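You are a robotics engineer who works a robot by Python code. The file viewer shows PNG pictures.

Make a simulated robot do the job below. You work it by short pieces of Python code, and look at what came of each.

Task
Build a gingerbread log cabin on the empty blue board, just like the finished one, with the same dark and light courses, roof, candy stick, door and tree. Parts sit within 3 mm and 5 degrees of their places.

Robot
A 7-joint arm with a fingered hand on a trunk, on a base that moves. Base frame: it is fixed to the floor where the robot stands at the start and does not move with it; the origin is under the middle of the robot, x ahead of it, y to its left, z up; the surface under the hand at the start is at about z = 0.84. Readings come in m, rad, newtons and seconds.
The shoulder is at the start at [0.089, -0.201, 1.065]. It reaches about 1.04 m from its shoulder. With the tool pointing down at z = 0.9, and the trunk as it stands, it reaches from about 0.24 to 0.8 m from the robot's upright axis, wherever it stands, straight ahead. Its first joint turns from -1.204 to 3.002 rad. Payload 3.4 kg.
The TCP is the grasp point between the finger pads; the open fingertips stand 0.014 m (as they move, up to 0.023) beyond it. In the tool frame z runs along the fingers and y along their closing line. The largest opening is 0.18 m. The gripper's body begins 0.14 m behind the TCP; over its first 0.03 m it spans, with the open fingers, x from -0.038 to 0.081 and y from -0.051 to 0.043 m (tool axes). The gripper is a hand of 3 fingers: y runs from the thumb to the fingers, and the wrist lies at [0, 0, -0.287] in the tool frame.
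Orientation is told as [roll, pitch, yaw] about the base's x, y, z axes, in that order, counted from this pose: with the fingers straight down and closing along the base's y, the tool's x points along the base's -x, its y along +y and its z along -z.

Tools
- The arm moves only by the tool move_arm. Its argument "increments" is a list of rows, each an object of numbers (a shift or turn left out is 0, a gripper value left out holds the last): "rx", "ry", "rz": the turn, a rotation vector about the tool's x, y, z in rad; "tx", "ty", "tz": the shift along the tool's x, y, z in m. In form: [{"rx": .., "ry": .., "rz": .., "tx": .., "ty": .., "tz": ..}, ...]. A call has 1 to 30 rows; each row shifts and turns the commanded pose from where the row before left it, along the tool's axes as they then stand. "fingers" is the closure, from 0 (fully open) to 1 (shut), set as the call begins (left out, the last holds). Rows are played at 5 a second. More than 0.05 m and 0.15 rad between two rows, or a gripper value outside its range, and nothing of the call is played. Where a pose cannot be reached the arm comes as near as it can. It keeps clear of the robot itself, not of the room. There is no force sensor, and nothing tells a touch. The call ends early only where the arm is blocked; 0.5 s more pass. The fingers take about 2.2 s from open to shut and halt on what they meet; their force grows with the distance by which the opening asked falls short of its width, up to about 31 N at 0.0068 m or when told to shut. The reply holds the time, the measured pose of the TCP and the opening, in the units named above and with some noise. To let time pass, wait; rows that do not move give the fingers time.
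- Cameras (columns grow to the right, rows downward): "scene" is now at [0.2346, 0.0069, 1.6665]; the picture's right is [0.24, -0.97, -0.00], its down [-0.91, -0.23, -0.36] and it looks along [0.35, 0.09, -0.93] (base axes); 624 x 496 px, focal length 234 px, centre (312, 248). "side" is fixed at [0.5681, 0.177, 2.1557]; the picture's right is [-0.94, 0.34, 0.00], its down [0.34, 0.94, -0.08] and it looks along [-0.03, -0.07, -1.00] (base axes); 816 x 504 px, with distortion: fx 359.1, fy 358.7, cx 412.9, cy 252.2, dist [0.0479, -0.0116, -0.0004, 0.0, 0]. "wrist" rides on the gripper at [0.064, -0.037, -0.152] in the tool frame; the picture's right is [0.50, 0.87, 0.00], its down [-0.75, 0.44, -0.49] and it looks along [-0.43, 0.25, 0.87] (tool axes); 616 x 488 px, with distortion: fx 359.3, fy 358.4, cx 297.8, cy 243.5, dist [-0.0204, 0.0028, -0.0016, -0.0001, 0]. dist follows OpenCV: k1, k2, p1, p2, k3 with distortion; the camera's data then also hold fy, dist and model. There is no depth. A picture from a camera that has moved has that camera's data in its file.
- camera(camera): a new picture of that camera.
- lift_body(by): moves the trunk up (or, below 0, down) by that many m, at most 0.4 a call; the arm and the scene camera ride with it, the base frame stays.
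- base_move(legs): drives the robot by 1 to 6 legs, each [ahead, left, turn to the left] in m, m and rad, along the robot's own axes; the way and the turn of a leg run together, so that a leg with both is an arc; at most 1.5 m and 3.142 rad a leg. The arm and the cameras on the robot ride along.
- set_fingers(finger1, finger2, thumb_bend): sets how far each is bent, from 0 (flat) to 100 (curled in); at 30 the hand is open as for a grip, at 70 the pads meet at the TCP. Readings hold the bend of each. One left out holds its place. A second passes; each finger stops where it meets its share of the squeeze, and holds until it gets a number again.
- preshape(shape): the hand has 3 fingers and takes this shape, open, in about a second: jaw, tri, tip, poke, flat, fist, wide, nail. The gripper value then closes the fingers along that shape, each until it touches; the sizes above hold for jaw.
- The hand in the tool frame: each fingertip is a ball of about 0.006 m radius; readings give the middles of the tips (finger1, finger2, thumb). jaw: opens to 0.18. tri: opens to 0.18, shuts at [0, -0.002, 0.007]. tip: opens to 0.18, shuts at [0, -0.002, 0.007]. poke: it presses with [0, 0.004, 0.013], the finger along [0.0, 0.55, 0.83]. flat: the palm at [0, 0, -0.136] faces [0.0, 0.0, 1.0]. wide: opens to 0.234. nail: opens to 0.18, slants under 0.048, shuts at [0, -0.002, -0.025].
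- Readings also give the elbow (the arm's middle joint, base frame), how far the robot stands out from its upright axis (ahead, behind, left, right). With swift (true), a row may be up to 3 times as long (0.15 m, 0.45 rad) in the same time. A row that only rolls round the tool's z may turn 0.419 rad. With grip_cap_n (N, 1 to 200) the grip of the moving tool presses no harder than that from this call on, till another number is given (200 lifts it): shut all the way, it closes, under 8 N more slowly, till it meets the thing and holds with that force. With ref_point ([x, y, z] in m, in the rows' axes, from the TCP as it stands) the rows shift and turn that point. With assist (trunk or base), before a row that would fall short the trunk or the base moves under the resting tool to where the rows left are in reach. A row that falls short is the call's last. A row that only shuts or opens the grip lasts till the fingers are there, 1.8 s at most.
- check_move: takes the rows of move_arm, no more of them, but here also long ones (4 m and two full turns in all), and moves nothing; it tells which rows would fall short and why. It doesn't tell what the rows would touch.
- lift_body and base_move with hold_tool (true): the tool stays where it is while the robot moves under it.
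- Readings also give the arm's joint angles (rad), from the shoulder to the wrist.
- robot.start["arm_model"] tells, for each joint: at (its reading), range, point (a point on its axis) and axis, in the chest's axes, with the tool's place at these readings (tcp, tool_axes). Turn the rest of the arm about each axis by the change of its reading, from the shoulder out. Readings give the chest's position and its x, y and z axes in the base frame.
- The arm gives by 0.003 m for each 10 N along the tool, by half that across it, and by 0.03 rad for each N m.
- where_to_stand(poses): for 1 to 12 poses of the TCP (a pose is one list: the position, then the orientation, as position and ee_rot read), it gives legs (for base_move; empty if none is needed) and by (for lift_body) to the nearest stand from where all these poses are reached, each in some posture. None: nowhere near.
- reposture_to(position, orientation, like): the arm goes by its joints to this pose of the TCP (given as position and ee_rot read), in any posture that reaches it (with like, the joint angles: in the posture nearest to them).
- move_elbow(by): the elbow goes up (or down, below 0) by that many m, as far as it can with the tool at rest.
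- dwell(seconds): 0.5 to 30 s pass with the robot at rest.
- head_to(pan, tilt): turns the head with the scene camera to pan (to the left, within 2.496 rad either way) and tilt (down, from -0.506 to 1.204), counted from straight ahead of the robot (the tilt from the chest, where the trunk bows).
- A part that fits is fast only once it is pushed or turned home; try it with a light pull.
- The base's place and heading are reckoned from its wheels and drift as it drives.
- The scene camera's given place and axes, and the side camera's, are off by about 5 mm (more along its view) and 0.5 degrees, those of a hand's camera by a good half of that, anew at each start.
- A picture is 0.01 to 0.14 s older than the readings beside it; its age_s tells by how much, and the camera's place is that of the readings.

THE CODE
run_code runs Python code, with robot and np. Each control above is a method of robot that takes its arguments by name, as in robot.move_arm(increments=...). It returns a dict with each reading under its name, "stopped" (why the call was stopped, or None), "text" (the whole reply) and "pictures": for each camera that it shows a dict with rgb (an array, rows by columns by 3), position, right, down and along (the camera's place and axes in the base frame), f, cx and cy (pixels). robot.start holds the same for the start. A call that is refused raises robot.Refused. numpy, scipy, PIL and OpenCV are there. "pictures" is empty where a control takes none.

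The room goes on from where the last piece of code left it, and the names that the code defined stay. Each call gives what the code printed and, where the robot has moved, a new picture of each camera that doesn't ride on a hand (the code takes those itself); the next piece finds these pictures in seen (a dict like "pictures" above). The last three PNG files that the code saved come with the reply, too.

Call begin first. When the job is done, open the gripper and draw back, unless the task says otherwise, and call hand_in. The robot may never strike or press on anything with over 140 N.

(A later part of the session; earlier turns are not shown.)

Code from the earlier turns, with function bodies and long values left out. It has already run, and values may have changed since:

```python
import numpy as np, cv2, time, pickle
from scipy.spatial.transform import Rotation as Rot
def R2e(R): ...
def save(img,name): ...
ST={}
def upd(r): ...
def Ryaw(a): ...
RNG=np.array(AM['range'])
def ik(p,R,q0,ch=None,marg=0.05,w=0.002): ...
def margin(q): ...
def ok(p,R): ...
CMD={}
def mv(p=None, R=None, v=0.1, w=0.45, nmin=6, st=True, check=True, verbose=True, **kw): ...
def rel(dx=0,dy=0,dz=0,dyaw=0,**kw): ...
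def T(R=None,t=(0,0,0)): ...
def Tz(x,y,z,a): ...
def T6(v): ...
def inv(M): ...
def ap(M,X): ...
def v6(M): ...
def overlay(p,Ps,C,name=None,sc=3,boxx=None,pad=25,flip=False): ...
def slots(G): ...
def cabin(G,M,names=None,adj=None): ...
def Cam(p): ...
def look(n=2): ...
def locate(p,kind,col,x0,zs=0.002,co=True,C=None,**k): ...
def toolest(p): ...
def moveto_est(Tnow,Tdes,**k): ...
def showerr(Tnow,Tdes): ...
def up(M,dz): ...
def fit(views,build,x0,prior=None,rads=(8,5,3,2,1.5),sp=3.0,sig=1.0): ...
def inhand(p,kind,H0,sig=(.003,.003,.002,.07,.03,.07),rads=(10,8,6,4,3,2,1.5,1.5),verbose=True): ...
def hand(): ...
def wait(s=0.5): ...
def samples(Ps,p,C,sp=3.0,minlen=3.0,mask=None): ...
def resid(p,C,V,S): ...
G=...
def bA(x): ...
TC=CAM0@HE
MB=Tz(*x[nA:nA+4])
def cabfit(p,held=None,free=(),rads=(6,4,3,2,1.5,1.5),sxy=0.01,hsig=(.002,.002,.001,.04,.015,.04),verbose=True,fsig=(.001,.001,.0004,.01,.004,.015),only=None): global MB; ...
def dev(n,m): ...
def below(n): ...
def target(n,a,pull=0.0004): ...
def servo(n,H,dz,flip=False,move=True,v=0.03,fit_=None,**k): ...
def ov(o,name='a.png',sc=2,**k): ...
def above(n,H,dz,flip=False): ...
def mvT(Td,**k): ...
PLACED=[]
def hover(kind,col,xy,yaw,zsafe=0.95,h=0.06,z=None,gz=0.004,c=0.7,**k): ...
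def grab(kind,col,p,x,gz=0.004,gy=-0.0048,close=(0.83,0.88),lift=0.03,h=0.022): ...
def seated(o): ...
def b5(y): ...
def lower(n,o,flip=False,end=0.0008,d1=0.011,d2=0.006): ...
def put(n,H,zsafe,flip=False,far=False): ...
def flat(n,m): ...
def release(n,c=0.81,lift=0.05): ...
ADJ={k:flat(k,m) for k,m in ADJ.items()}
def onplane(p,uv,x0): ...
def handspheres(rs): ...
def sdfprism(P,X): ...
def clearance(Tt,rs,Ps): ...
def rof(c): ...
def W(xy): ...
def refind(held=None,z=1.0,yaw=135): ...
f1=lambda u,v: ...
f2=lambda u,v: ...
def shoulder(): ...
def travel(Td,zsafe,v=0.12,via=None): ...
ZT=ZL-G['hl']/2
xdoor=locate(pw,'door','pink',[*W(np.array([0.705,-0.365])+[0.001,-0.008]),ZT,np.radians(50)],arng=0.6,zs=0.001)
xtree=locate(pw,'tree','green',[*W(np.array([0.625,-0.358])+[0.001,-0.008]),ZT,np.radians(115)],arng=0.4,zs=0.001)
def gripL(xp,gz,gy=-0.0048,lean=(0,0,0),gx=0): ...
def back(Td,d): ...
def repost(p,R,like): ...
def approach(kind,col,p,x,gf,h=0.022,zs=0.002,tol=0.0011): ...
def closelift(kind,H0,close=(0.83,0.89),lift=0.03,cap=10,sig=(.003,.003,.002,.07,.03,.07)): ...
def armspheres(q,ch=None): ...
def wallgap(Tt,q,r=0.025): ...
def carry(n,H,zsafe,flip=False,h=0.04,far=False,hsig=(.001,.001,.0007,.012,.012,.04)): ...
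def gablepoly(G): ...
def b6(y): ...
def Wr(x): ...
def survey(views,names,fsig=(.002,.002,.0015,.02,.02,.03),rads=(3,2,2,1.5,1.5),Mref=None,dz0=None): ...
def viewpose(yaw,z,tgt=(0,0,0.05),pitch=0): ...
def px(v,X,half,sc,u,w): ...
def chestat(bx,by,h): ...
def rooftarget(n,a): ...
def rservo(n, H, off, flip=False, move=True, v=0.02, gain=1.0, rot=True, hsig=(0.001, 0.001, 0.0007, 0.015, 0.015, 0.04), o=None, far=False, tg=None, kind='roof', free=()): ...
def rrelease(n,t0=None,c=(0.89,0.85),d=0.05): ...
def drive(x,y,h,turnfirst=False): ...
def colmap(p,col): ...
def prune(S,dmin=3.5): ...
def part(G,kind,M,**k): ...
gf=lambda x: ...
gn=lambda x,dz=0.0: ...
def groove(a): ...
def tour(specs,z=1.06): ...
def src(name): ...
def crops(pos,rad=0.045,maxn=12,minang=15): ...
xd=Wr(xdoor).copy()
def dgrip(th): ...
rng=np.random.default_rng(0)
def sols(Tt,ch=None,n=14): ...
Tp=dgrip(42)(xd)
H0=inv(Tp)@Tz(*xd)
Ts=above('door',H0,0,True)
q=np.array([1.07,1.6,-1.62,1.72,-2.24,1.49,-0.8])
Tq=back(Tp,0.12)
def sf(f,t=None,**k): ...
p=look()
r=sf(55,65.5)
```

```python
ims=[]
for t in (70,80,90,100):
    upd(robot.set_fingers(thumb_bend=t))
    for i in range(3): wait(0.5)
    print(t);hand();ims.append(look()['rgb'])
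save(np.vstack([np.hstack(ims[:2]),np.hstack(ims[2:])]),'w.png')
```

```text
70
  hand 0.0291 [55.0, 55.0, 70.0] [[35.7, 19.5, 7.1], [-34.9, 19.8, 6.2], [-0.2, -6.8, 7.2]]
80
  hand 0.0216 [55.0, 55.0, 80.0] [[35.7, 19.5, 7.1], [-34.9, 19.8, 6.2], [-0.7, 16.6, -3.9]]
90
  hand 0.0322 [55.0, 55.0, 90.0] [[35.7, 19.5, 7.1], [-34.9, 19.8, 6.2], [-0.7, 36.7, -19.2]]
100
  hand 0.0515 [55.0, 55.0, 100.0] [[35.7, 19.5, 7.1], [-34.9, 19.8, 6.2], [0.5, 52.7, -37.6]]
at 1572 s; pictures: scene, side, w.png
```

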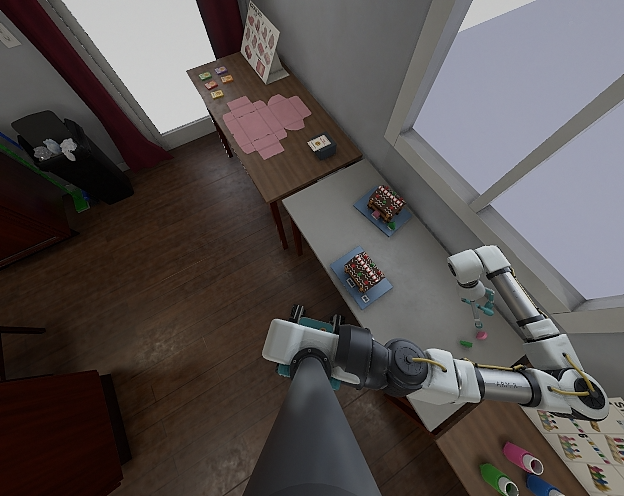

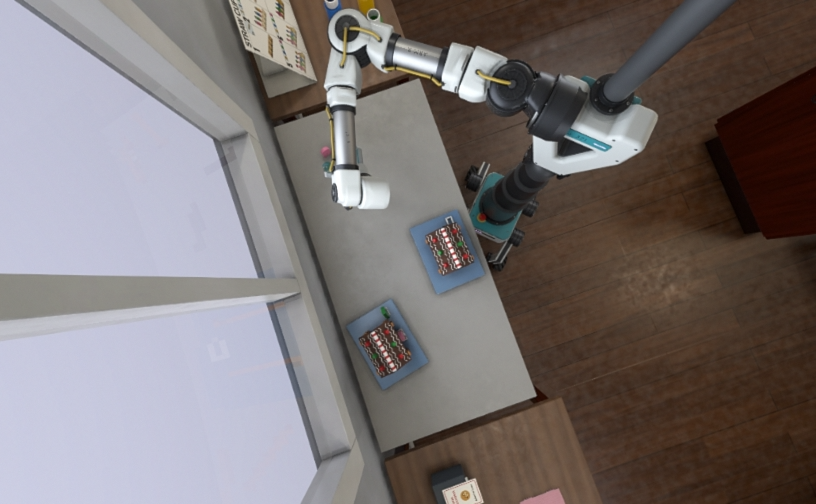

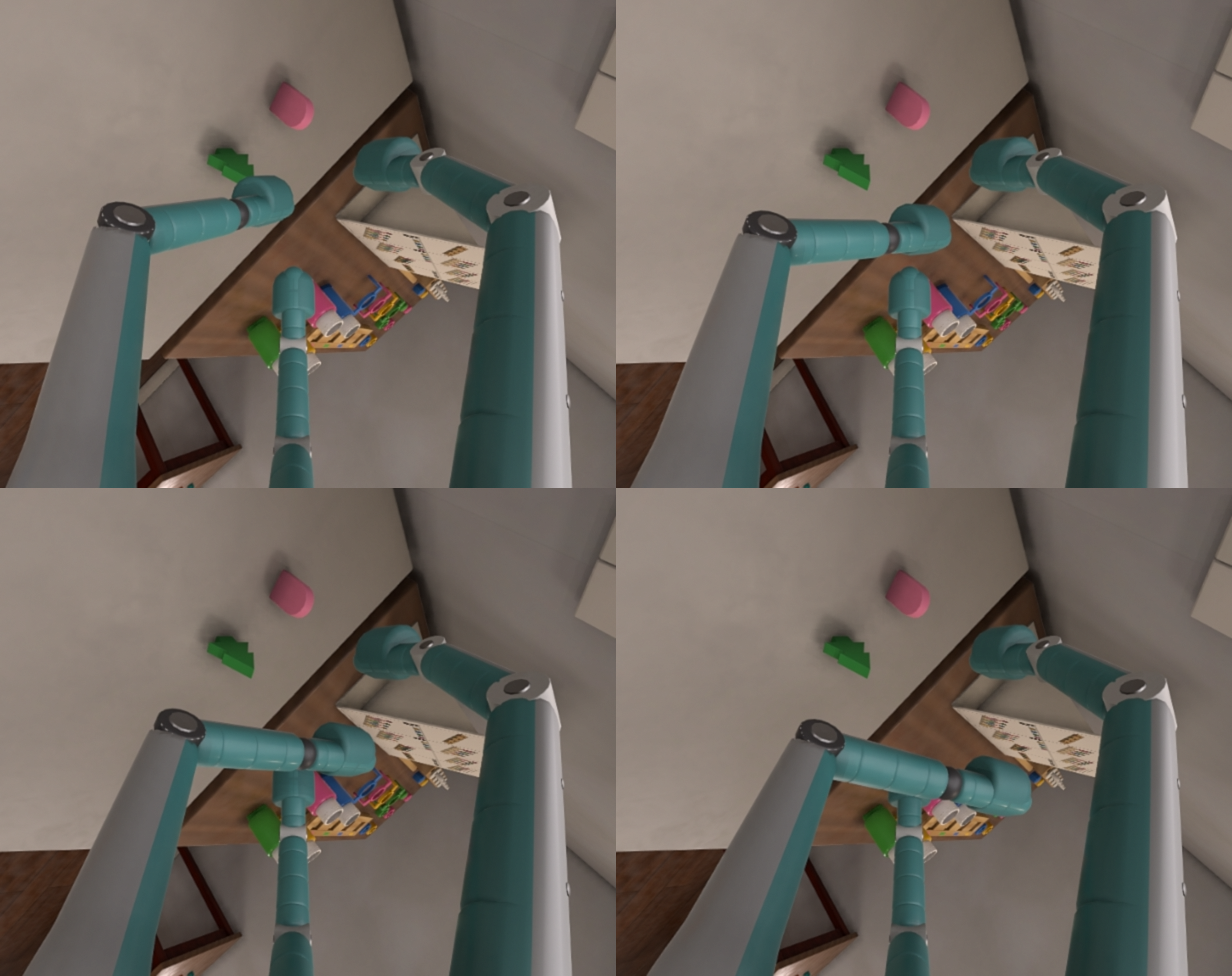

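```python
sf(55,66);wait(1.0);wait(1.0);hand()
CABN=cabin(G,np.eye(4),PLACED,ADJ)
SD=slots(G)['door'][1]@Tz(0,0,0,np.pi)
for gz in (0.026,0.028,0.030):
  for th in (34,38,42):
    Hh=inv(gripL([0,0,0,0],gz,gy=0.0127,lean=(np.radians(th),0,0)));Tt=SD@inv(Hh)
    print(gz,th,[clearance(Tt,[.0254,.0254,t],CABN)[:2] for t in (.012,.015,.018)],'| +12',clearance(up(Tt,0.012),[.0254,.0254,.015],CABN)[:2],'open',clearance(Tt,[.031,.031,.015],[P for P in CABN if 'name' in P])[:2])
```

```text
hand 0.0253 [55.0, 55.0, 86.0] [[35.7, 19.5, 7.1], [-34.9, 19.8, 6.2], [0.2, 26.1, -11.3]]
  hand 0.0352 [55.0, 55.0, 66.0] [[35.7, 19.5, 7.1], [-34.9, 19.8, 6.2], [0.1, -14.7, 7.1]]
0.026 34 [(3.4, 'sock'), (4.5, 'board'), (2.8, 'board')] | +12 (5.4, 'GL') open (1.6, 'GL')
0.026 38 [(2.0, 'sock'), (2.9, 'board'), (1.1, 'board')] | +12 (7.6, 'GL') open (4.6, 'GL')
0.026 42 [(0.5, 'sock'), (1.5, 'board'), (-0.5, 'board')] | +12 (8.2, 'sock') open (6.8, 'L1F')
0.028 34 [(4.4, 'sock'), (5.6, 'GL'), (4.8, 'board')] | +12 (5.4, 'GL') open (1.3, 'GL')
0.028 38 [(2.8, 'sock'), (4.3, 'sock'), (3.1, 'board')] | +12 (7.6, 'GL') open (4.3, 'GL')
0.028 42 [(1.2, 'sock'), (2.7, 'sock'), (1.5, 'board')] | +12 (9.2, 'L2F') open (6.8, 'L1F')
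0.03 34 [(5.4, 'GL'), (5.4, 'GL'), (5.4, 'GL')] | +12 (5.4, 'GL') open (1.3, 'GL')
0.03 38 [(4.0, 'sock'), (5.0, 'sock'), (5.1, 'board')] | +12 (7.6, 'GL') open (4.2, 'GL')
0.03 42 [(2.3, 'sock'), (3.2, 'sock'), (3.5, 'board')] | +12 (9.2, 'L2F') open (6.8, 'L1F')
at 1575 s; pictures: scene, side
```

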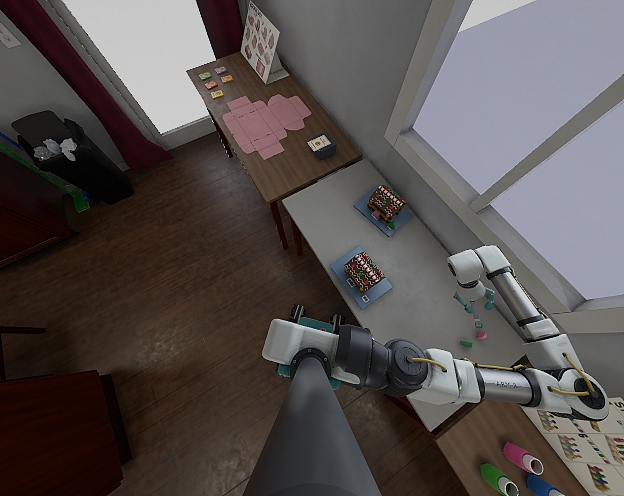

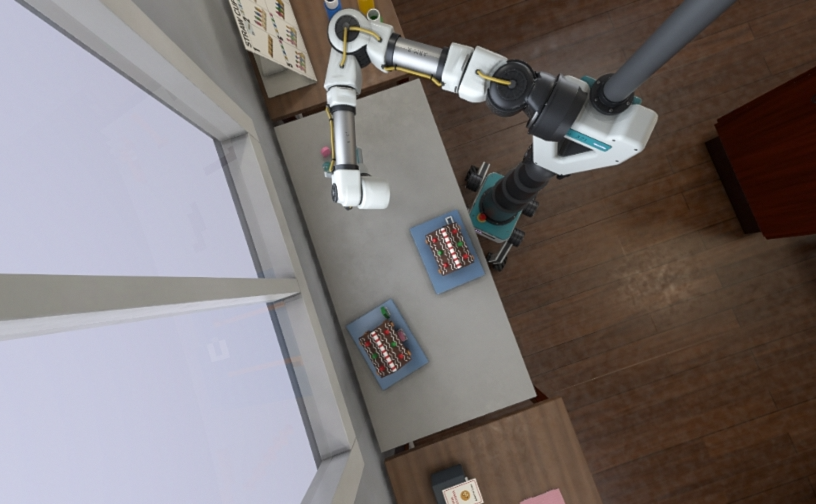

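```python
gfd=lambda x:gripL(x,0.030,gy=0.0133,lean=(np.radians(39),0,0))
xt=Wr(xtree).copy();xt[2]=ZT
TP=part(G,'tree',Tz(*xt));DP=part(G,'door',Tz(*xd))
for d in (0,0.01,0.02,0.04,0.07): print(d,clearance(back(gfd(xd),d),[.0405,.0405,.015],TP),clearance(back(gfd(xd),d),[.0405,.0405,.015],DP))
Tq=back(gfd(xd),0.08)
mv(Tq[:3,3],Tq[:3,:3],v=0.06)
p=look();xd=locate(p,'door','pink',xd,zs=0.001);xt=locate(p,'tree','green',xt,zs=0.001)
overlay(p,part(G,'door',Tz(*xd))+part(G,'tree',Tz(*xt)),Cam(p),'a.png',sc=3);save(p['rgb'],'w.png')
```

```text
0 (21.0, 'tree', array([-57.,  33., -44.])) (10.2, 'door', array([  0., -15.,   7.]))
0.01 (21.5, 'tree', array([-54.,  31., -36.])) (14.0, 'door', array([35., 20.,  7.]))
0.02 (21.4, 'tree', array([-46.,  20.,  -8.])) (16.3, 'door', array([35., 20.,  7.]))
0.04 (22.2, 'tree', array([-46.,  20.,  -8.])) (27.7, 'door', array([35., 20.,  7.]))
0.07 (34.5, 'tree', array([-40.,  17.,   2.])) (52.5, 'door', array([35., 20.,  7.]))
at [ 0.6944 -0.3188  0.93  ] cmd-meas [ 0.9 -1.6  0.2] [0.18 0.06 0.21] q [ 1.04  1.6  -1.49  1.83 -2.19  1.61 -0.77] ns 2
locate door [ 0.7173 -0.3805  0.8395] yaw 199.8 score 0.93 med 0.38 inl 0.78 n 75
locate tree [ 0.6356 -0.37    0.8399] yaw 120.1 score 0.89 med 0.35 inl 0.96 n 82
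at 1579 s; pictures: scene, side, a.png, w.png
```

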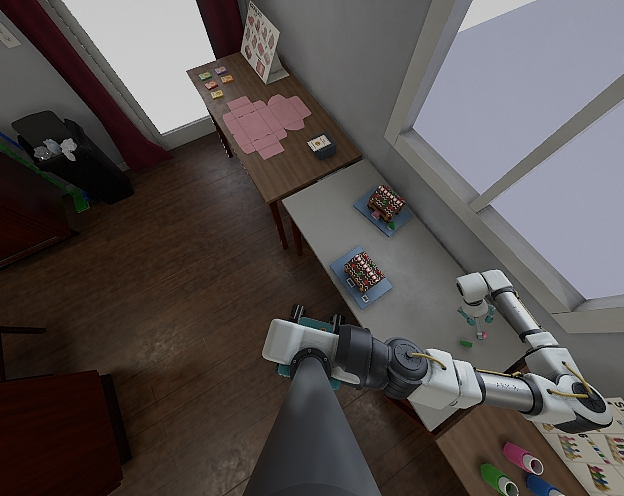

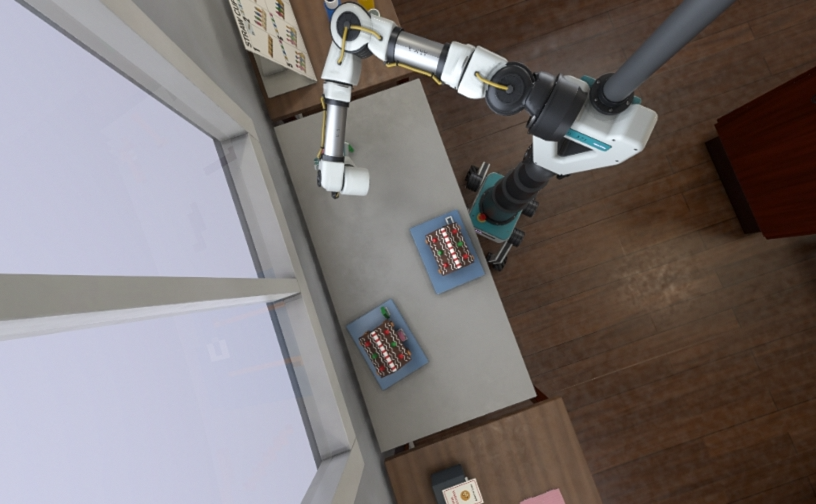

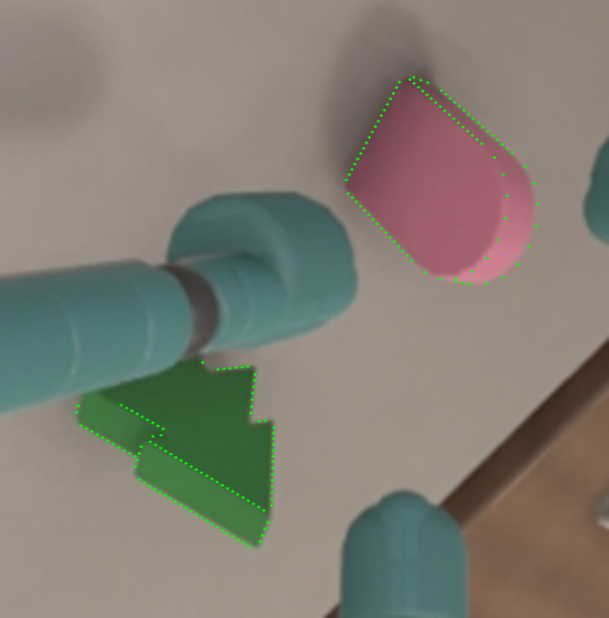

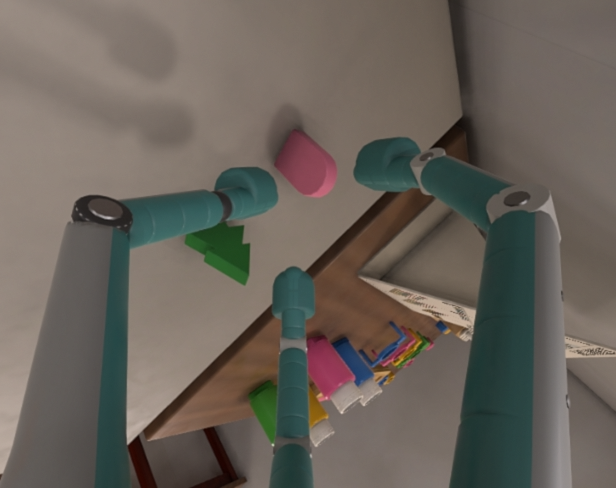

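```python
V=[p];TP=part(G,'tree',Tz(*xt));DP=part(G,'door',Tz(*xd))
def dview(th,az,d): 
    x=xd.copy();x[3]+=np.radians(az);return back(gripL(x,0.030,gy=0.0133,lean=(np.radians(th),0,0)),d)
VS=[dview(39,-40,0.075),dview(10,-25,0.08),dview(10,10,0.08),dview(42,25,0.085)]
for Tv in VS: print(clearance(Tv,[.0405,.0405,.015],TP+DP),ok(Tv[:3,3],Tv[:3,:3]),ik(Tv[:3,3],Tv[:3,:3],ST['q'])[0].round(2),wallgap(Tv,ik(Tv[:3,3],Tv[:3,:3],ST['q'])[0]))
```

```text
(56.5, 'door', array([  0., -15.,   7.])) every row is in reach [ 1.07  1.35 -1.41  1.16 -1.93  1.77 -0.61] (-0.016, array([ 0.842, -0.199,  1.172]))
(57.4, 'tree', array([-35.,  20.,   7.])) every row is in reach [ 1.2   1.81 -1.58  1.49 -1.61  1.3  -0.99] (0.062, array([ 0.791, -0.295,  1.109]))
(58.1, 'door', array([  0., -15.,   7.])) every row is in reach [ 1.23  1.91 -1.63  1.65 -1.67  1.19 -1.53] (0.11, array([ 0.756, -0.343,  1.042]))
(31.3, 'tree', array([-40.,  17.,   2.])) every row is in reach [ 0.96  1.76 -1.56  2.13 -2.48  1.42 -0.89] (0.192, array([ 0.689, -0.272,  1.006]))
at 1579 s; pictures: scene, side
```

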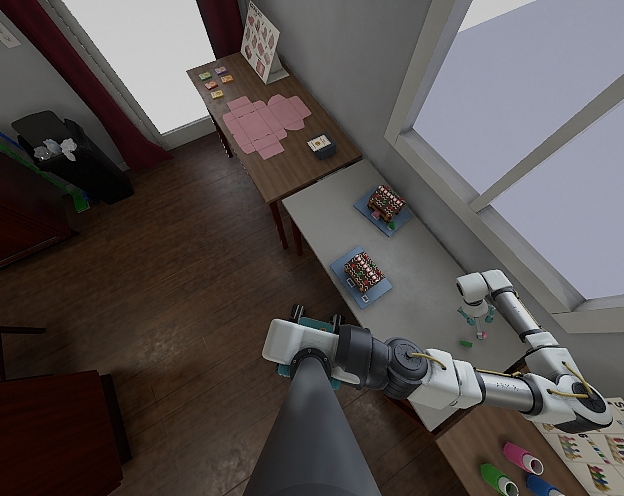

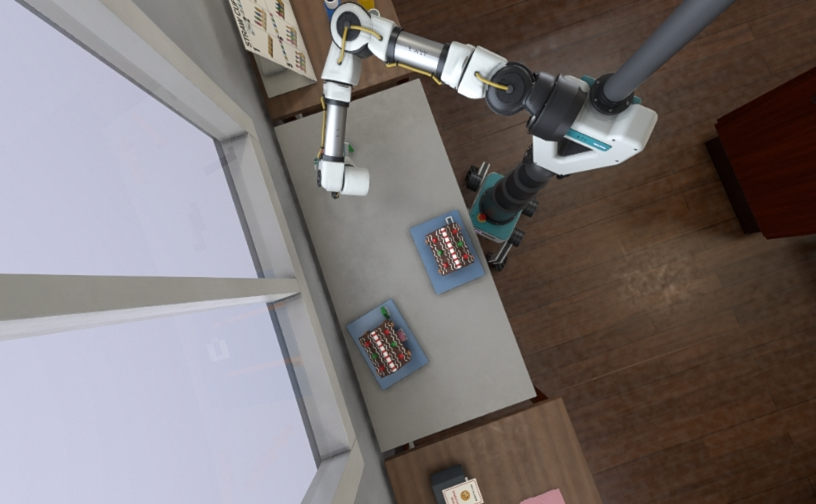

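```python
for Tv in [dview(14,-12,0.085),dview(10,12,0.085),dview(42,22,0.09)]:
    print(wallgap(Tv,ik(Tv[:3,3],Tv[:3,:3],ST['q'])[0]))
    mv(Tv[:3,3],Tv[:3,:3],v=0.05,w=0.25);V.append(look(3))
G0=dict(G);keys=['dw','dh','dt'];k0=np.array([G[k] for k in keys])
def b(x):
    g=dict(G);g.update(dict(zip(keys,k0+x[8:11])))
    Ps=part(g,'door',Tz(*(xd+x[:4])))+part(g,'tree',Tz(*(xt+x[4:8])))
    return [(Ps,Cam(v)@T6(x[11+6*i:17+6*i])) for i,v in enumerate(V)]
sg=np.r_[[.005,.005,.002,.1]*2,[.0015]*3,np.tile([.0007]*3+[.002]*3,len(V))]
x,inf=fit(V,b,np.zeros(len(sg)),lambda x:x/sg,rads=(5,4,3,2,1.5,1.5),sp=2.0)
print(inf['med'],inf['inl']);print(xd+x[:4],xt+x[4:8],(k0+x[8:11])*1e3,np.round(inf['sd'][:11]*1e3,2));print(np.round(x[11:].reshape(-1,6)*1e3,1))
ims=[cv2.resize(overlay(v,Ps[:len(DP)],C,sc=5,pad=12),(420,420)) for v,(Ps,C) in zip(V,b(x))];save(np.vstack([np.hstack(ims[:2]),np.hstack(ims[2:])]),'a.png')
```

```text
(0.085, array([ 0.741, -0.329,  1.248]))
at [ 0.7107 -0.3446  0.9563] cmd-meas [ 1.9 -1.1 -0.8] [ 0.21  0.03 -0.  ] q [ 1.14  1.82 -1.5   1.62 -1.71  1.32 -1.07] ns 2
(0.112, array([ 0.755, -0.341,  1.047]))
at [ 0.7014 -0.356   0.9569] cmd-meas [0.6 0.2 0.8] [-0.03 -0.02 -0.01] q [ 1.12  1.94 -1.54  1.68 -1.64  1.16 -1.55] ns 3
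(0.189, array([ 0.692, -0.268,  1.009]))
at [ 0.6654 -0.3242  0.9312] cmd-meas [ 2.1 -0.6  1.4] [-0.25 -0.15  0.14] q [ 0.99  1.75 -1.54  2.14 -2.43  1.48 -0.87] ns 2
0.17707370687001106 0.9363784665579119
[ 0.7175 -0.3813  0.8393  3.4851] [ 0.6348 -0.3731  0.8383  2.1145] [31.7518 49.9952 11.5616] [ 0.44  0.7   0.86 10.54  0.49  0.68  0.67  9.53  0.2   0.37  0.27]
[[ 0.4  0.1 -0.1 -0.2  0.6 -0.4]
 [ 0.3  0.1  0.1 -0.3  0.9  0.1]
 [-0.3 -0.1 -0.1  0.  -0.6  0.2]
 [-0.2 -0.2 -0.2  0.3 -0.3  0.1]]
at 1590 s; pictures: scene, side, a.png
```

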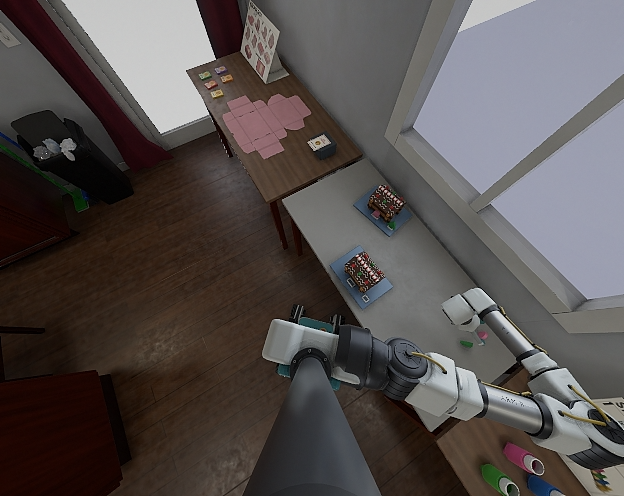

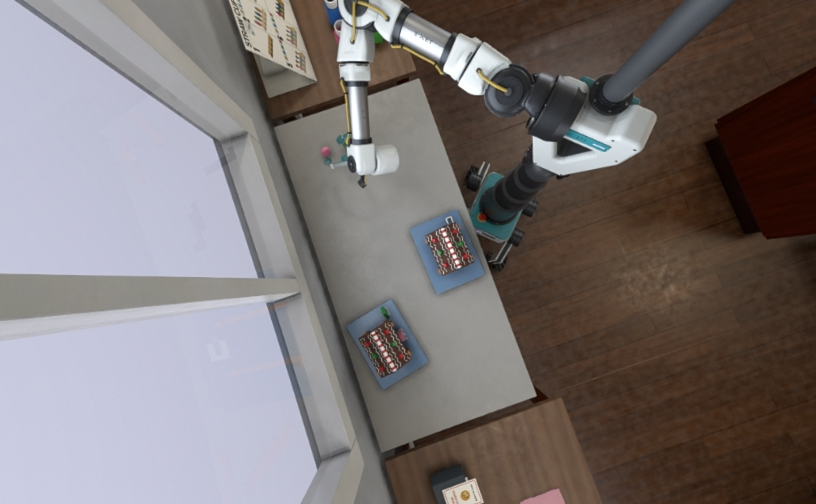

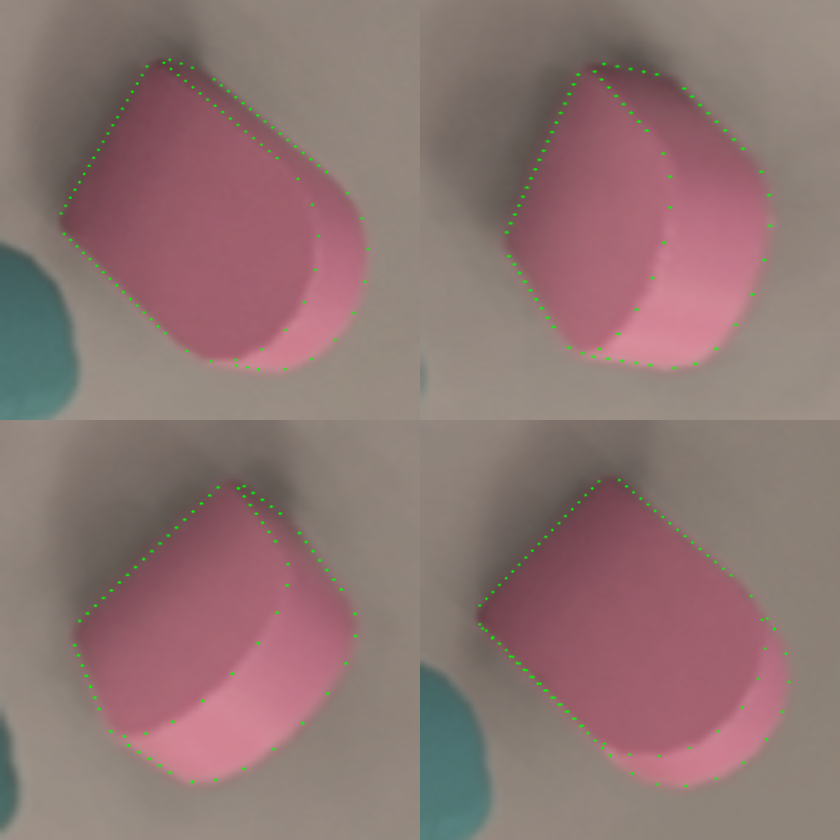

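```python
G.update(dict(zip(keys,k0+x[8:11])));xd=xd+x[:4];xt=xt+x[4:8];xtree2=xt.copy()
Tq=back(gfd(xd),0.085);mv(Tq[:3,3],Tq[:3,:3],v=0.05,w=0.25,st=False,verbose=False)
Tq=back(gfd(xd),0.035);mv(Tq[:3,3],Tq[:3,:3],v=0.04)
p=look();x1=locate(p,'door','pink',xd,zs=0.0005,co=False)
moveto_est(toolest(p),back(gfd(xd),0.008),v=0.02,verbose=False)
p=look();x1=locate(p,'door','pink',xd,zs=0.0005,co=False);showerr(toolest(p),gfd(x1));showerr(toolest(p),gfd(xd))
overlay(p,part(G,'door',Tz(*x1)),Cam(p),'a.png',sc=4,pad=60)
```

```text
at [ 0.7034 -0.3463  0.8924] cmd-meas [ 1.7 -0.4  1.2] [-0.16 -0.18 -0.24] q [ 0.97  1.6  -1.51  1.76 -2.21  1.49 -0.78] ns 2
locate door [ 0.7173 -0.3812  0.839 ] yaw 200.3 score 0.00 med 0.20 inl 0.89 n 82
locate door [ 0.7182 -0.3828  0.8392] yaw 200.3 score 0.00 med 0.19 inl 0.92 n 95
  err mm [ 0.9 -4.5 -7.5] deg [0.22 0.09 0.93]
  err mm [ 0.3 -3.  -7.4] deg [0.22 0.09 0.27]
at 1598 s; pictures: scene, side, a.png
```

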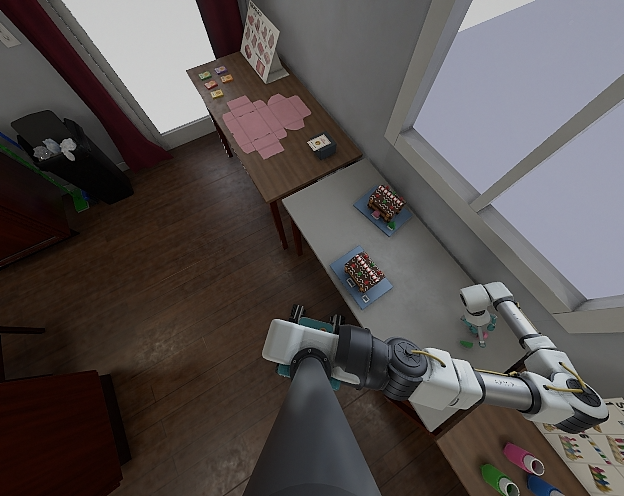

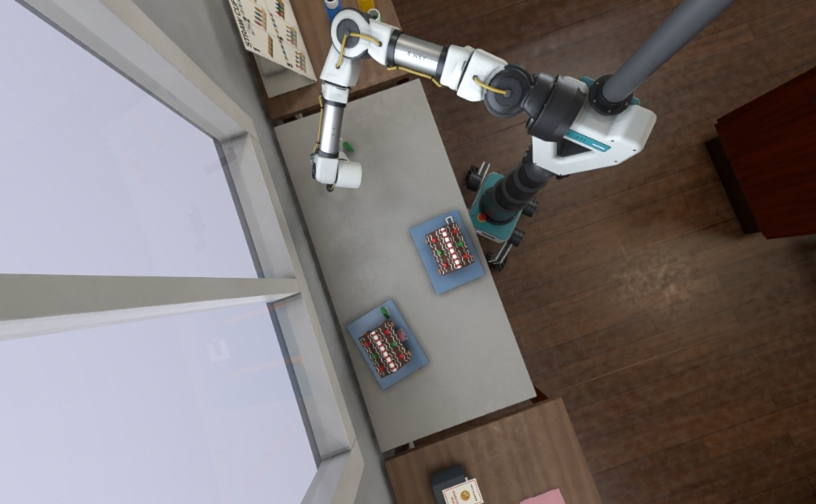

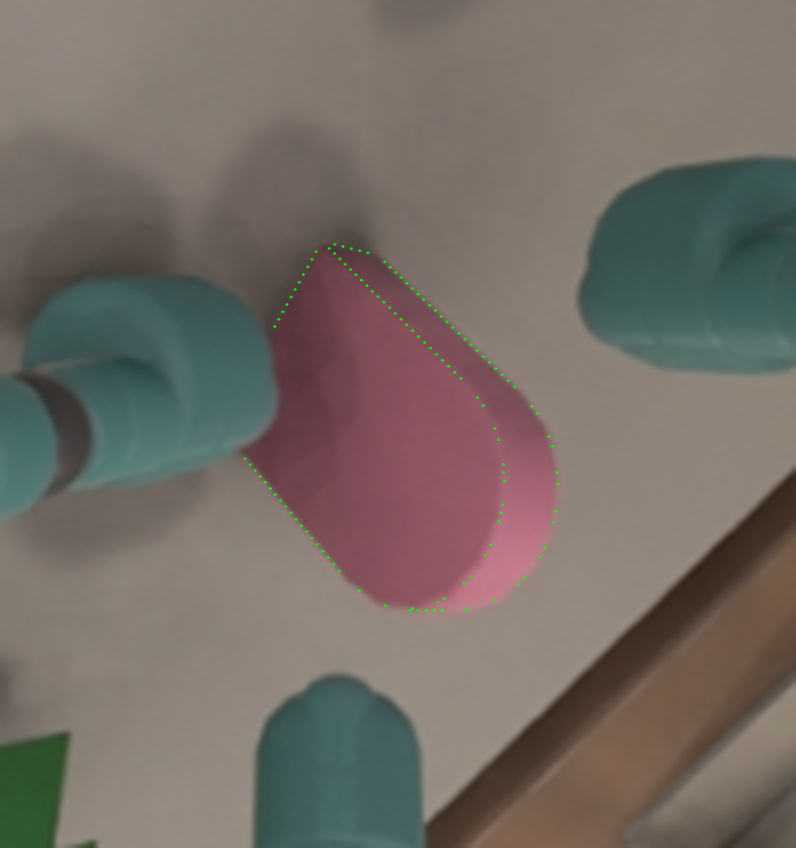

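```python
x1=(x1+xd)/2
moveto_est(toolest(p),gfd(x1),v=0.015,verbose=False)
for i in range(4):
    p=look();x1=locate(p,'door','pink',xd,zs=0.0005,co=False);e,w=showerr(toolest(p),gfd(x1))
    if abs(e).max()<0.0008 or i==3: break
    rel(*(0.7*e),v=0.01,verbose=False,nmin=4)
sf(58);sf(59.5);wait();hand()
p=look();x1=locate(p,'door','pink',xd,zs=0.0005,co=False);e,w=showerr(toolest(p),gfd(x1));H0=inv(toolest(p))@Tz(*x1)
print(np.round(ap(inv(H0),np.array(ST['r']['fingertips']))*1e3,1))
overlay(p,part(G,'door',Tz(*x1)),Cam(p),'a.png',sc=4,pad=60)
```

```text
locate door [ 0.7176 -0.3822  0.8391] yaw 200.0 score 0.00 med 0.20 inl 0.91 n 106
  err mm [-0.  -1.9  1.6] deg [0.25 0.1  0.08]
locate door [ 0.7173 -0.3821  0.8394] yaw 200.0 score 0.00 med 0.19 inl 0.87 n 102
  err mm [ 0.1 -0.4 -0.7] deg [0.13 0.1  0.11]
  hand 0.0303 [57.0, 57.0, 66.0] [[31.3, 18.0, 7.0], [-31.0, 18.8, 6.8], [0.1, -14.7, 7.1]]
  hand 0.0264 [59.0, 59.0, 66.0] [[27.9, 16.1, 8.5], [-27.1, 16.3, 6.6], [0.1, -14.7, 7.1]]
  hand 0.0264 [59.0, 59.0, 66.0] [[27.9, 16.1, 8.5], [-27.1, 16.3, 6.6], [0.1, -14.7, 7.1]]
locate door [ 0.7173 -0.3821  0.8394] yaw 199.2 score 0.00 med 0.21 inl 0.95 n 102
  err mm [ 0.3 -0.3 -0.7] deg [ 0.13  0.1  -0.7 ]
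[[-27.9   2.4  31.3]
 [ 27.1   2.   32.9]
 [  0.2 -22.   13. ]]
at 1605 s; pictures: scene, side, a.png
```

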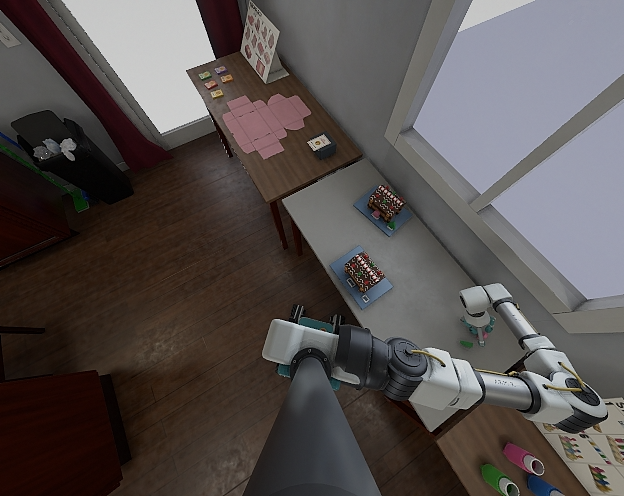

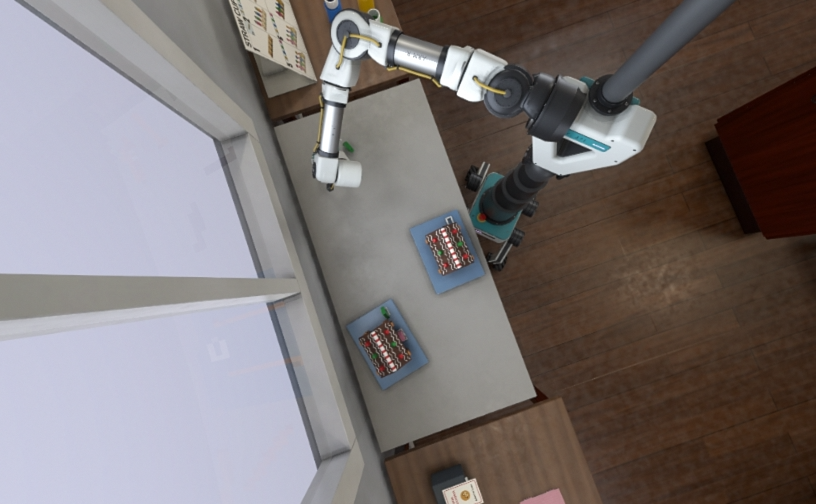

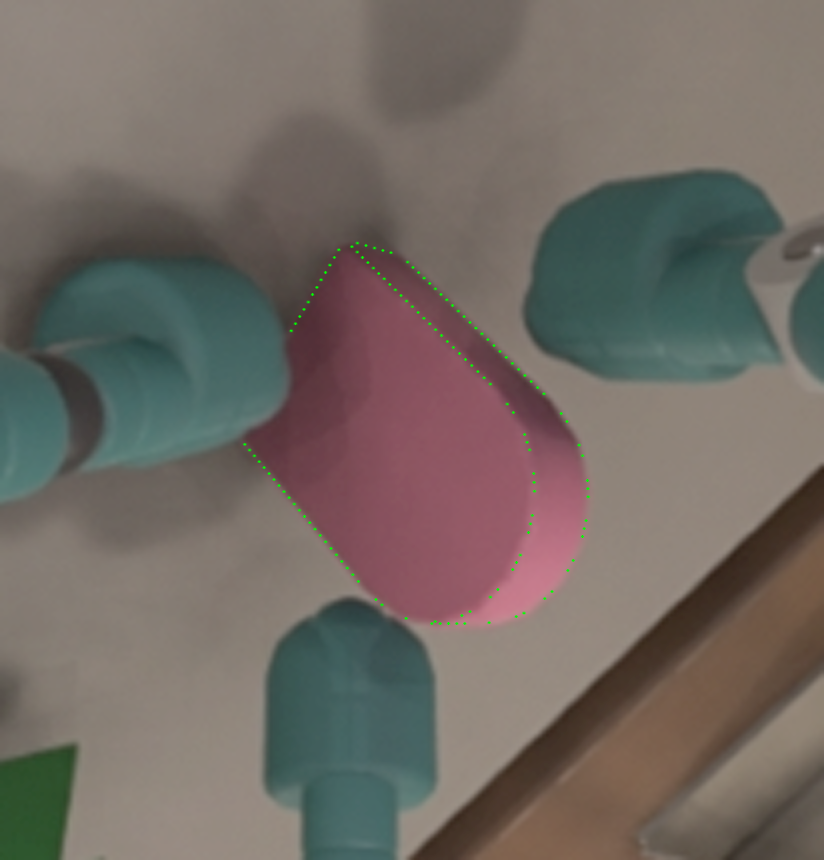

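```python
H=H0;ims=[]
for f in (61,62,63):
    sf(f);wait();hand()
    q=look();H=inhand(q,'door',H,sig=(.002,.002,.002,.1,.03,.07));print('   moved',np.round(v6(inv(H0)@H)[:3]*1e3,1),np.round(np.degrees(v6(inv(H0)@H)[3:]),1))
    ims.append(overlay(q,part(G,'door',H),TC,sc=3,boxx=(220,130,400,300)))
save(np.hstack(ims),'a.png')
```

```text
hand 0.022 [61.0, 61.0, 66.0] [[22.6, 13.3, 7.5], [-23.3, 12.8, 7.2], [0.1, -14.7, 7.1]]
  hand 0.022 [61.0, 61.0, 66.0] [[22.6, 13.3, 7.5], [-23.3, 12.8, 7.2], [0.1, -14.7, 7.1]]
inhand [-0.1 -5.8 30.8] rot [-38.8  -0.1  -0.5] med 0.21 inl 0.92 sd [ 0.3  0.5  0.5 16.7 11.5 15.8]
   moved [ 0.  -0.1  0.2] [0.4 0.1 0.2]
  hand 0.0193 [62.0, 62.0, 66.0] [[21.3, 11.6, 7.3], [-20.9, 13.5, 7.1], [0.1, -14.7, 7.1]]
  hand 0.0218 [61.0, 63.0, 66.0] [[22.6, 13.8, 8.0], [-19.9, 11.7, 7.2], [0.1, -14.7, 7.1]]
inhand [ 1.  -5.8 30. ] rot [-37.9  -0.6  -3.4] med 0.21 inl 0.91 sd [ 0.3  0.5  0.5 14.4 10.7 16.1]
   moved [-1.  -0.7  0.8] [ 1.3  0.6 -2.6]
  hand 0.0164 [63.0, 62.0, 66.0] [[19.7, 8.6, 7.1], [-21.2, 11.1, 8.2], [0.1, -14.7, 7.1]]
  hand 0.0165 [63.0, 62.0, 66.0] [[19.7, 8.6, 7.1], [-21.2, 11.1, 8.2], [0.1, -14.7, 7.1]]
inhand [-1.5 -7.5 30.3] rot [-39.4   1.8   3.7] med 0.27 inl 0.92 sd [ 0.3  0.6  0.6 18.6 12.9 14.5]
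   moved [ 1.5 -1.8 -0.5] [-0.3  0.5  4.8]
at 1609 s; pictures: scene, side, a.png
```

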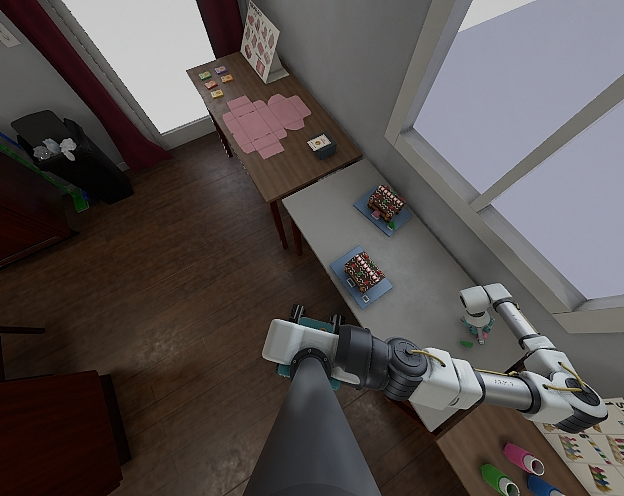

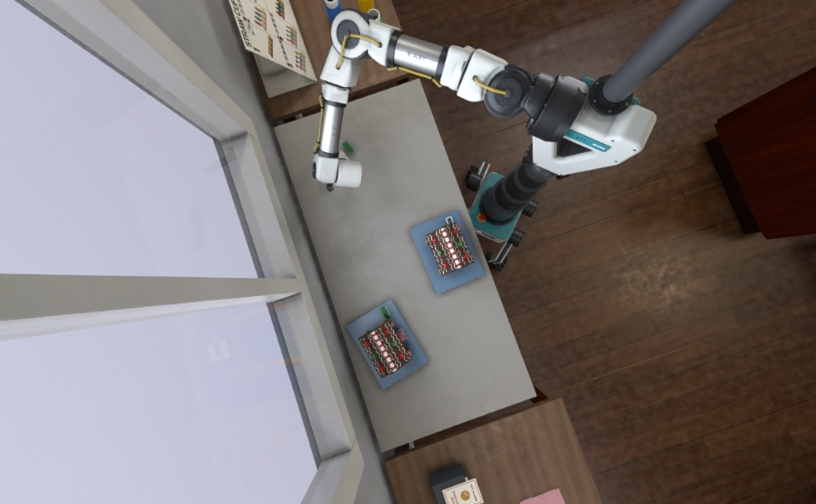

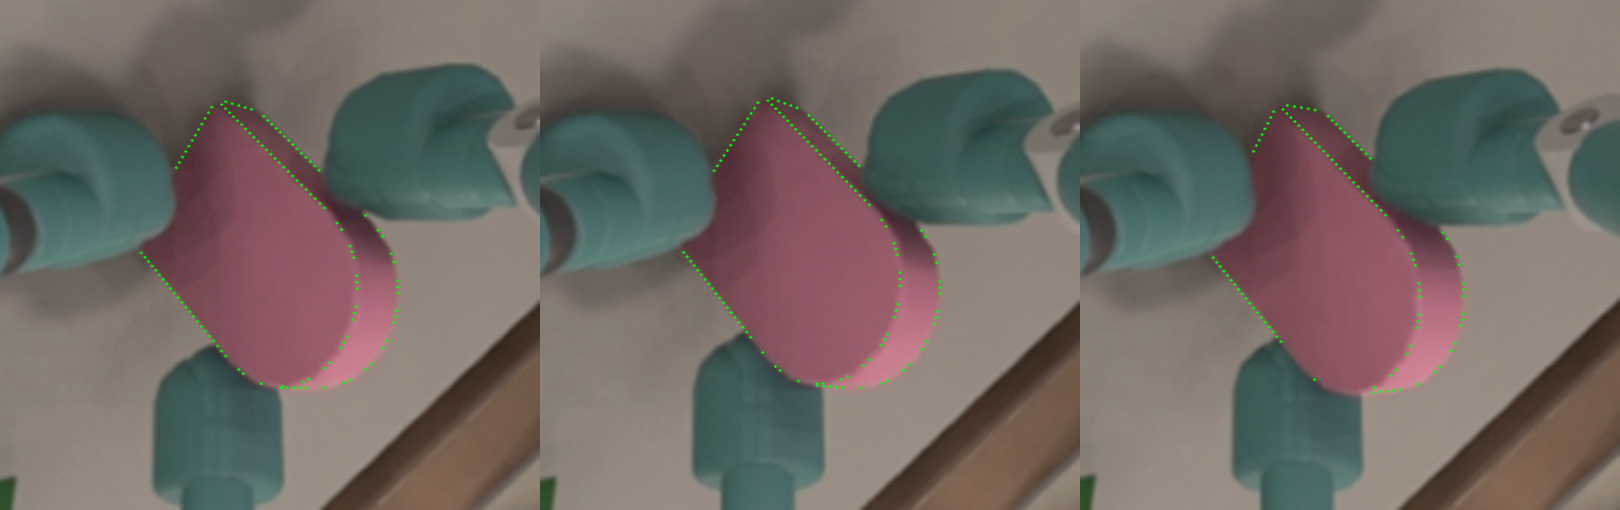

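```python
def dchk(H,name='a.png'):
    q=look();H1=inhand(q,'door',H,sig=(.002,.002,.002,.1,.03,.07));print('   moved',np.round(v6(inv(H)@H1)[:3]*1e3,1),np.round(np.degrees(v6(inv(H)@H1)[3:]),1));hand()
    Wd=toolest(q)@H1;print('   world',Wd[:3,3],'tilt',np.round(np.degrees([Wd[2,1],-Wd[2,0]]),1))
    return H1,overlay(q,part(G,'door',H1),TC,name,sc=3,boxx=(220,110,400,300))
wait(1.0);H,i1=dchk(H)
rel(dz=0.008,v=0.01,verbose=False);H,i2=dchk(H)
wait(2.0);H,i3=dchk(H)
save(np.hstack([i1,i2,i3]),'a.png')
```

```text
inhand [-1.4 -7.5 30.1] rot [-39.2   2.1   4.7] med 0.19 inl 0.86 sd [ 0.3  0.5  0.6 17.8 14.1 15.3]
   moved [-0.1 -0.1  0.2] [ 0.2 -0.1  1. ]
  hand 0.0166 [63.0, 62.0, 66.0] [[19.7, 8.6, 7.1], [-21.2, 11.1, 8.2], [0.1, -14.7, 7.1]]
   world [ 0.7153 -0.3804  0.8389] tilt [-0.   0.5]
inhand [-1.4 -7.9 30.1] rot [-38.8   1.8   4.9] med 0.26 inl 0.86 sd [ 0.3  0.5  0.6 16.7 13.4 15.9]
   moved [ 0.  -0.2 -0.3] [ 0.4 -0.4  0.1]
  hand 0.0164 [63.0, 62.0, 66.0] [[19.7, 8.6, 7.1], [-20.8, 10.6, 7.3], [0.1, -14.7, 7.1]]
   world [ 0.7157 -0.3809  0.8464] tilt [0.3 0.1]
inhand [-1.4 -7.9 30.1] rot [-38.9   1.8   4.8] med 0.24 inl 0.86 sd [ 0.3  0.5  0.6 16.2 13.4 16. ]
   moved [-0.  -0.1 -0. ] [-0.1 -0.  -0.1]
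  hand 0.0164 [63.0, 62.0, 66.0] [[19.7, 8.6, 7.1], [-20.8, 10.6, 7.3], [0.1, -14.7, 7.1]]
   world [ 0.7157 -0.3808  0.8464] tilt [0.2 0.1]
at 1615 s; pictures: scene, side, a.png
```

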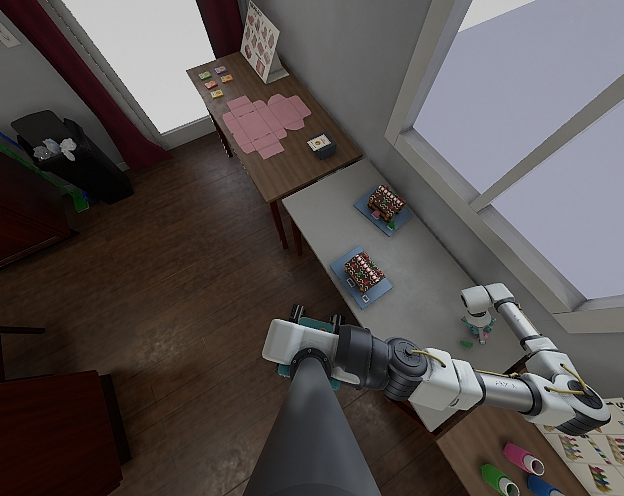

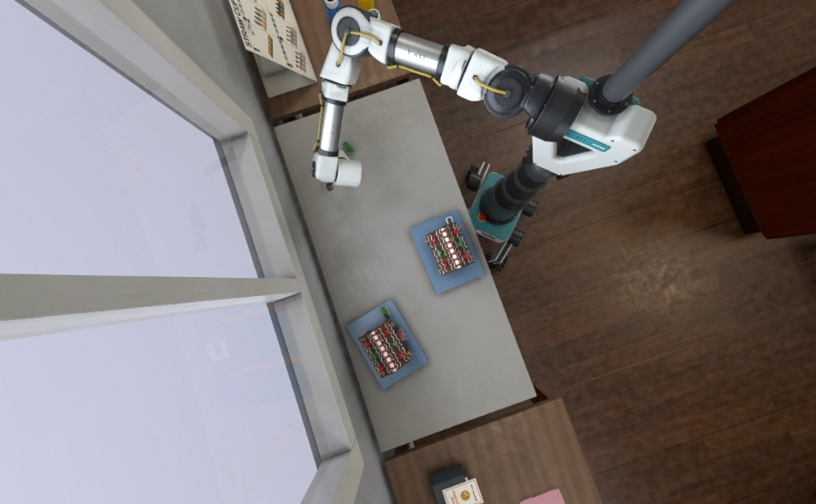

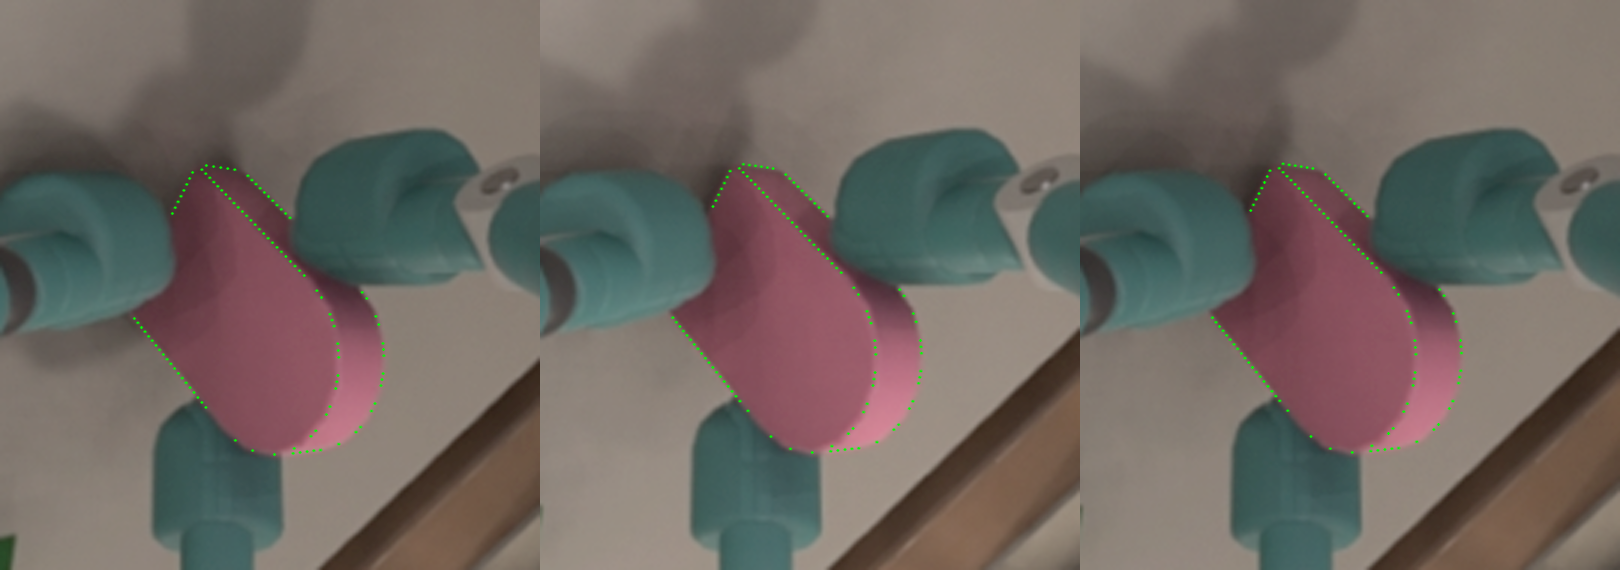

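```python
HD=H.copy();print(np.round(ap(inv(H),np.array(ST['r']['fingertips']))*1e3,1))
Tt=SD@inv(H)
for nm,TT,rs in (('slot',Tt,[.0215,.0235,.015]),('+12',up(Tt,.012),[.0215,.0235,.015]),('open',Tt,[.030,.030,.015])):
    print(nm,clearance(TT,rs,CABN),clearance(TT,rs,[P for P in CABN if 'name' in P]))
rel(dz=0.012,v=0.02,verbose=False,st=False)
z=CMD['R'][:,2];mv(CMD['p']-z*0.09,v=0.04,verbose=False,st=False)
mv(np.array([0.665,-0.12,0.96]),v=0.06)
H,_=dchk(H)
ch=chestat(-0.15,-0.1,0.773);q=ST['q'].copy();Ta=T(CMD['R'],CMD['p']+[-0.202,-0.066,0]);Tb=above('door',H,0.13,True);Tb[:3,3]+=MB[:3,:3]@[-0.03,0,0];Tc=above('door',H,0,True)
for A,B in ((Ta,Tb),(Tb,Tc)):
    for f in np.linspace(0,1,5):
        R=A[:3,:3]@Rot.from_rotvec(f*Rot.from_matrix(A[:3,:3].T@B[:3,:3]).as_rotvec()).as_matrix();pp=A[:3,3]+(B[:3,3]-A[:3,3])*f
        q,e=ik(pp,R,q,ch);print(pp,q.round(2),round(e,4),margin(q).min().round(2))
```

```text
[[-21.2   0.3  28.2]
 [ 19.3  -1.6  29.4]
 [ -3.3 -19.5  13.6]]
slot (3.5, 'sock', array([  0., -15.,   7.])) (5.8, 'GL', array([ 37.,  21., -36.]))
+12 (5.6, 'GL', array([ 37.,  21., -36.])) (5.6, 'GL', array([ 37.,  21., -36.]))
open (-0.6, 'GL', array([ 45.,  26., -36.])) (-0.6, 'GL', array([ 45.,  26., -36.]))
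at [ 0.6651 -0.1196  0.9573] cmd-meas [-0.1 -0.4  2.7] [ 0.05 -0.03  0.04] q [ 1.15  1.18 -1.41  1.78 -2.13  1.97 -0.56] ns 2
inhand [-1.4 -7.8 29.9] rot [-38.3   1.6   5.2] med 0.21 inl 0.84 sd [ 0.3  0.5  0.6 15.6 13.  16. ]
   moved [0.  0.  0.2] [ 0.5 -0.3  0.3]
  hand 0.0164 [63.0, 62.0, 66.0] [[19.7, 8.6, 7.1], [-20.8, 10.6, 7.3], [0.1, -14.7, 7.1]]
   world [ 0.6679 -0.1328  0.93  ] tilt [ 0.6 -0.3]
[ 0.463 -0.186  0.96 ] [ 1.15  1.18 -1.42  1.78 -2.13  1.96 -0.57] 0.0 0.05
[ 0.4278 -0.1114  0.9729] [ 1.32  1.05 -1.61  1.92 -2.14  1.96 -0.58] 0.0 0.05
[ 0.3927 -0.0368  0.9857] [ 1.41  0.9  -1.68  2.01 -2.16  1.96 -0.63] 0.0 0.05
[0.3575 0.0379 0.9986] [ 1.44  0.74 -1.69  2.06 -2.2   1.95 -0.74] 0.0 0.06
[0.3223 0.1125 1.0115] [ 1.49  0.61 -1.7   2.07 -2.23  1.89 -0.89] 0.0 0.12
[0.3223 0.1125 1.0115] [ 1.49  0.61 -1.7   2.07 -2.23  1.89 -0.89] 0.0 0.12
[0.3299 0.1128 0.979 ] [ 1.44  0.61 -1.74  2.03 -2.29  1.84 -0.89] 0.0 0.17
[0.3374 0.1132 0.9465] [ 1.4   0.61 -1.77  1.99 -2.35  1.79 -0.89] 0.0 0.22
[0.3449 0.1136 0.914 ] [ 1.36  0.6  -1.8   1.94 -2.4   1.73 -0.89] 0.0 0.27
[0.3524 0.1139 0.8815] [ 1.31  0.6  -1.83  1.88 -2.45  1.68 -0.89] 0.0 0.33
at 1624 s; pictures: scene, side, a.png
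```

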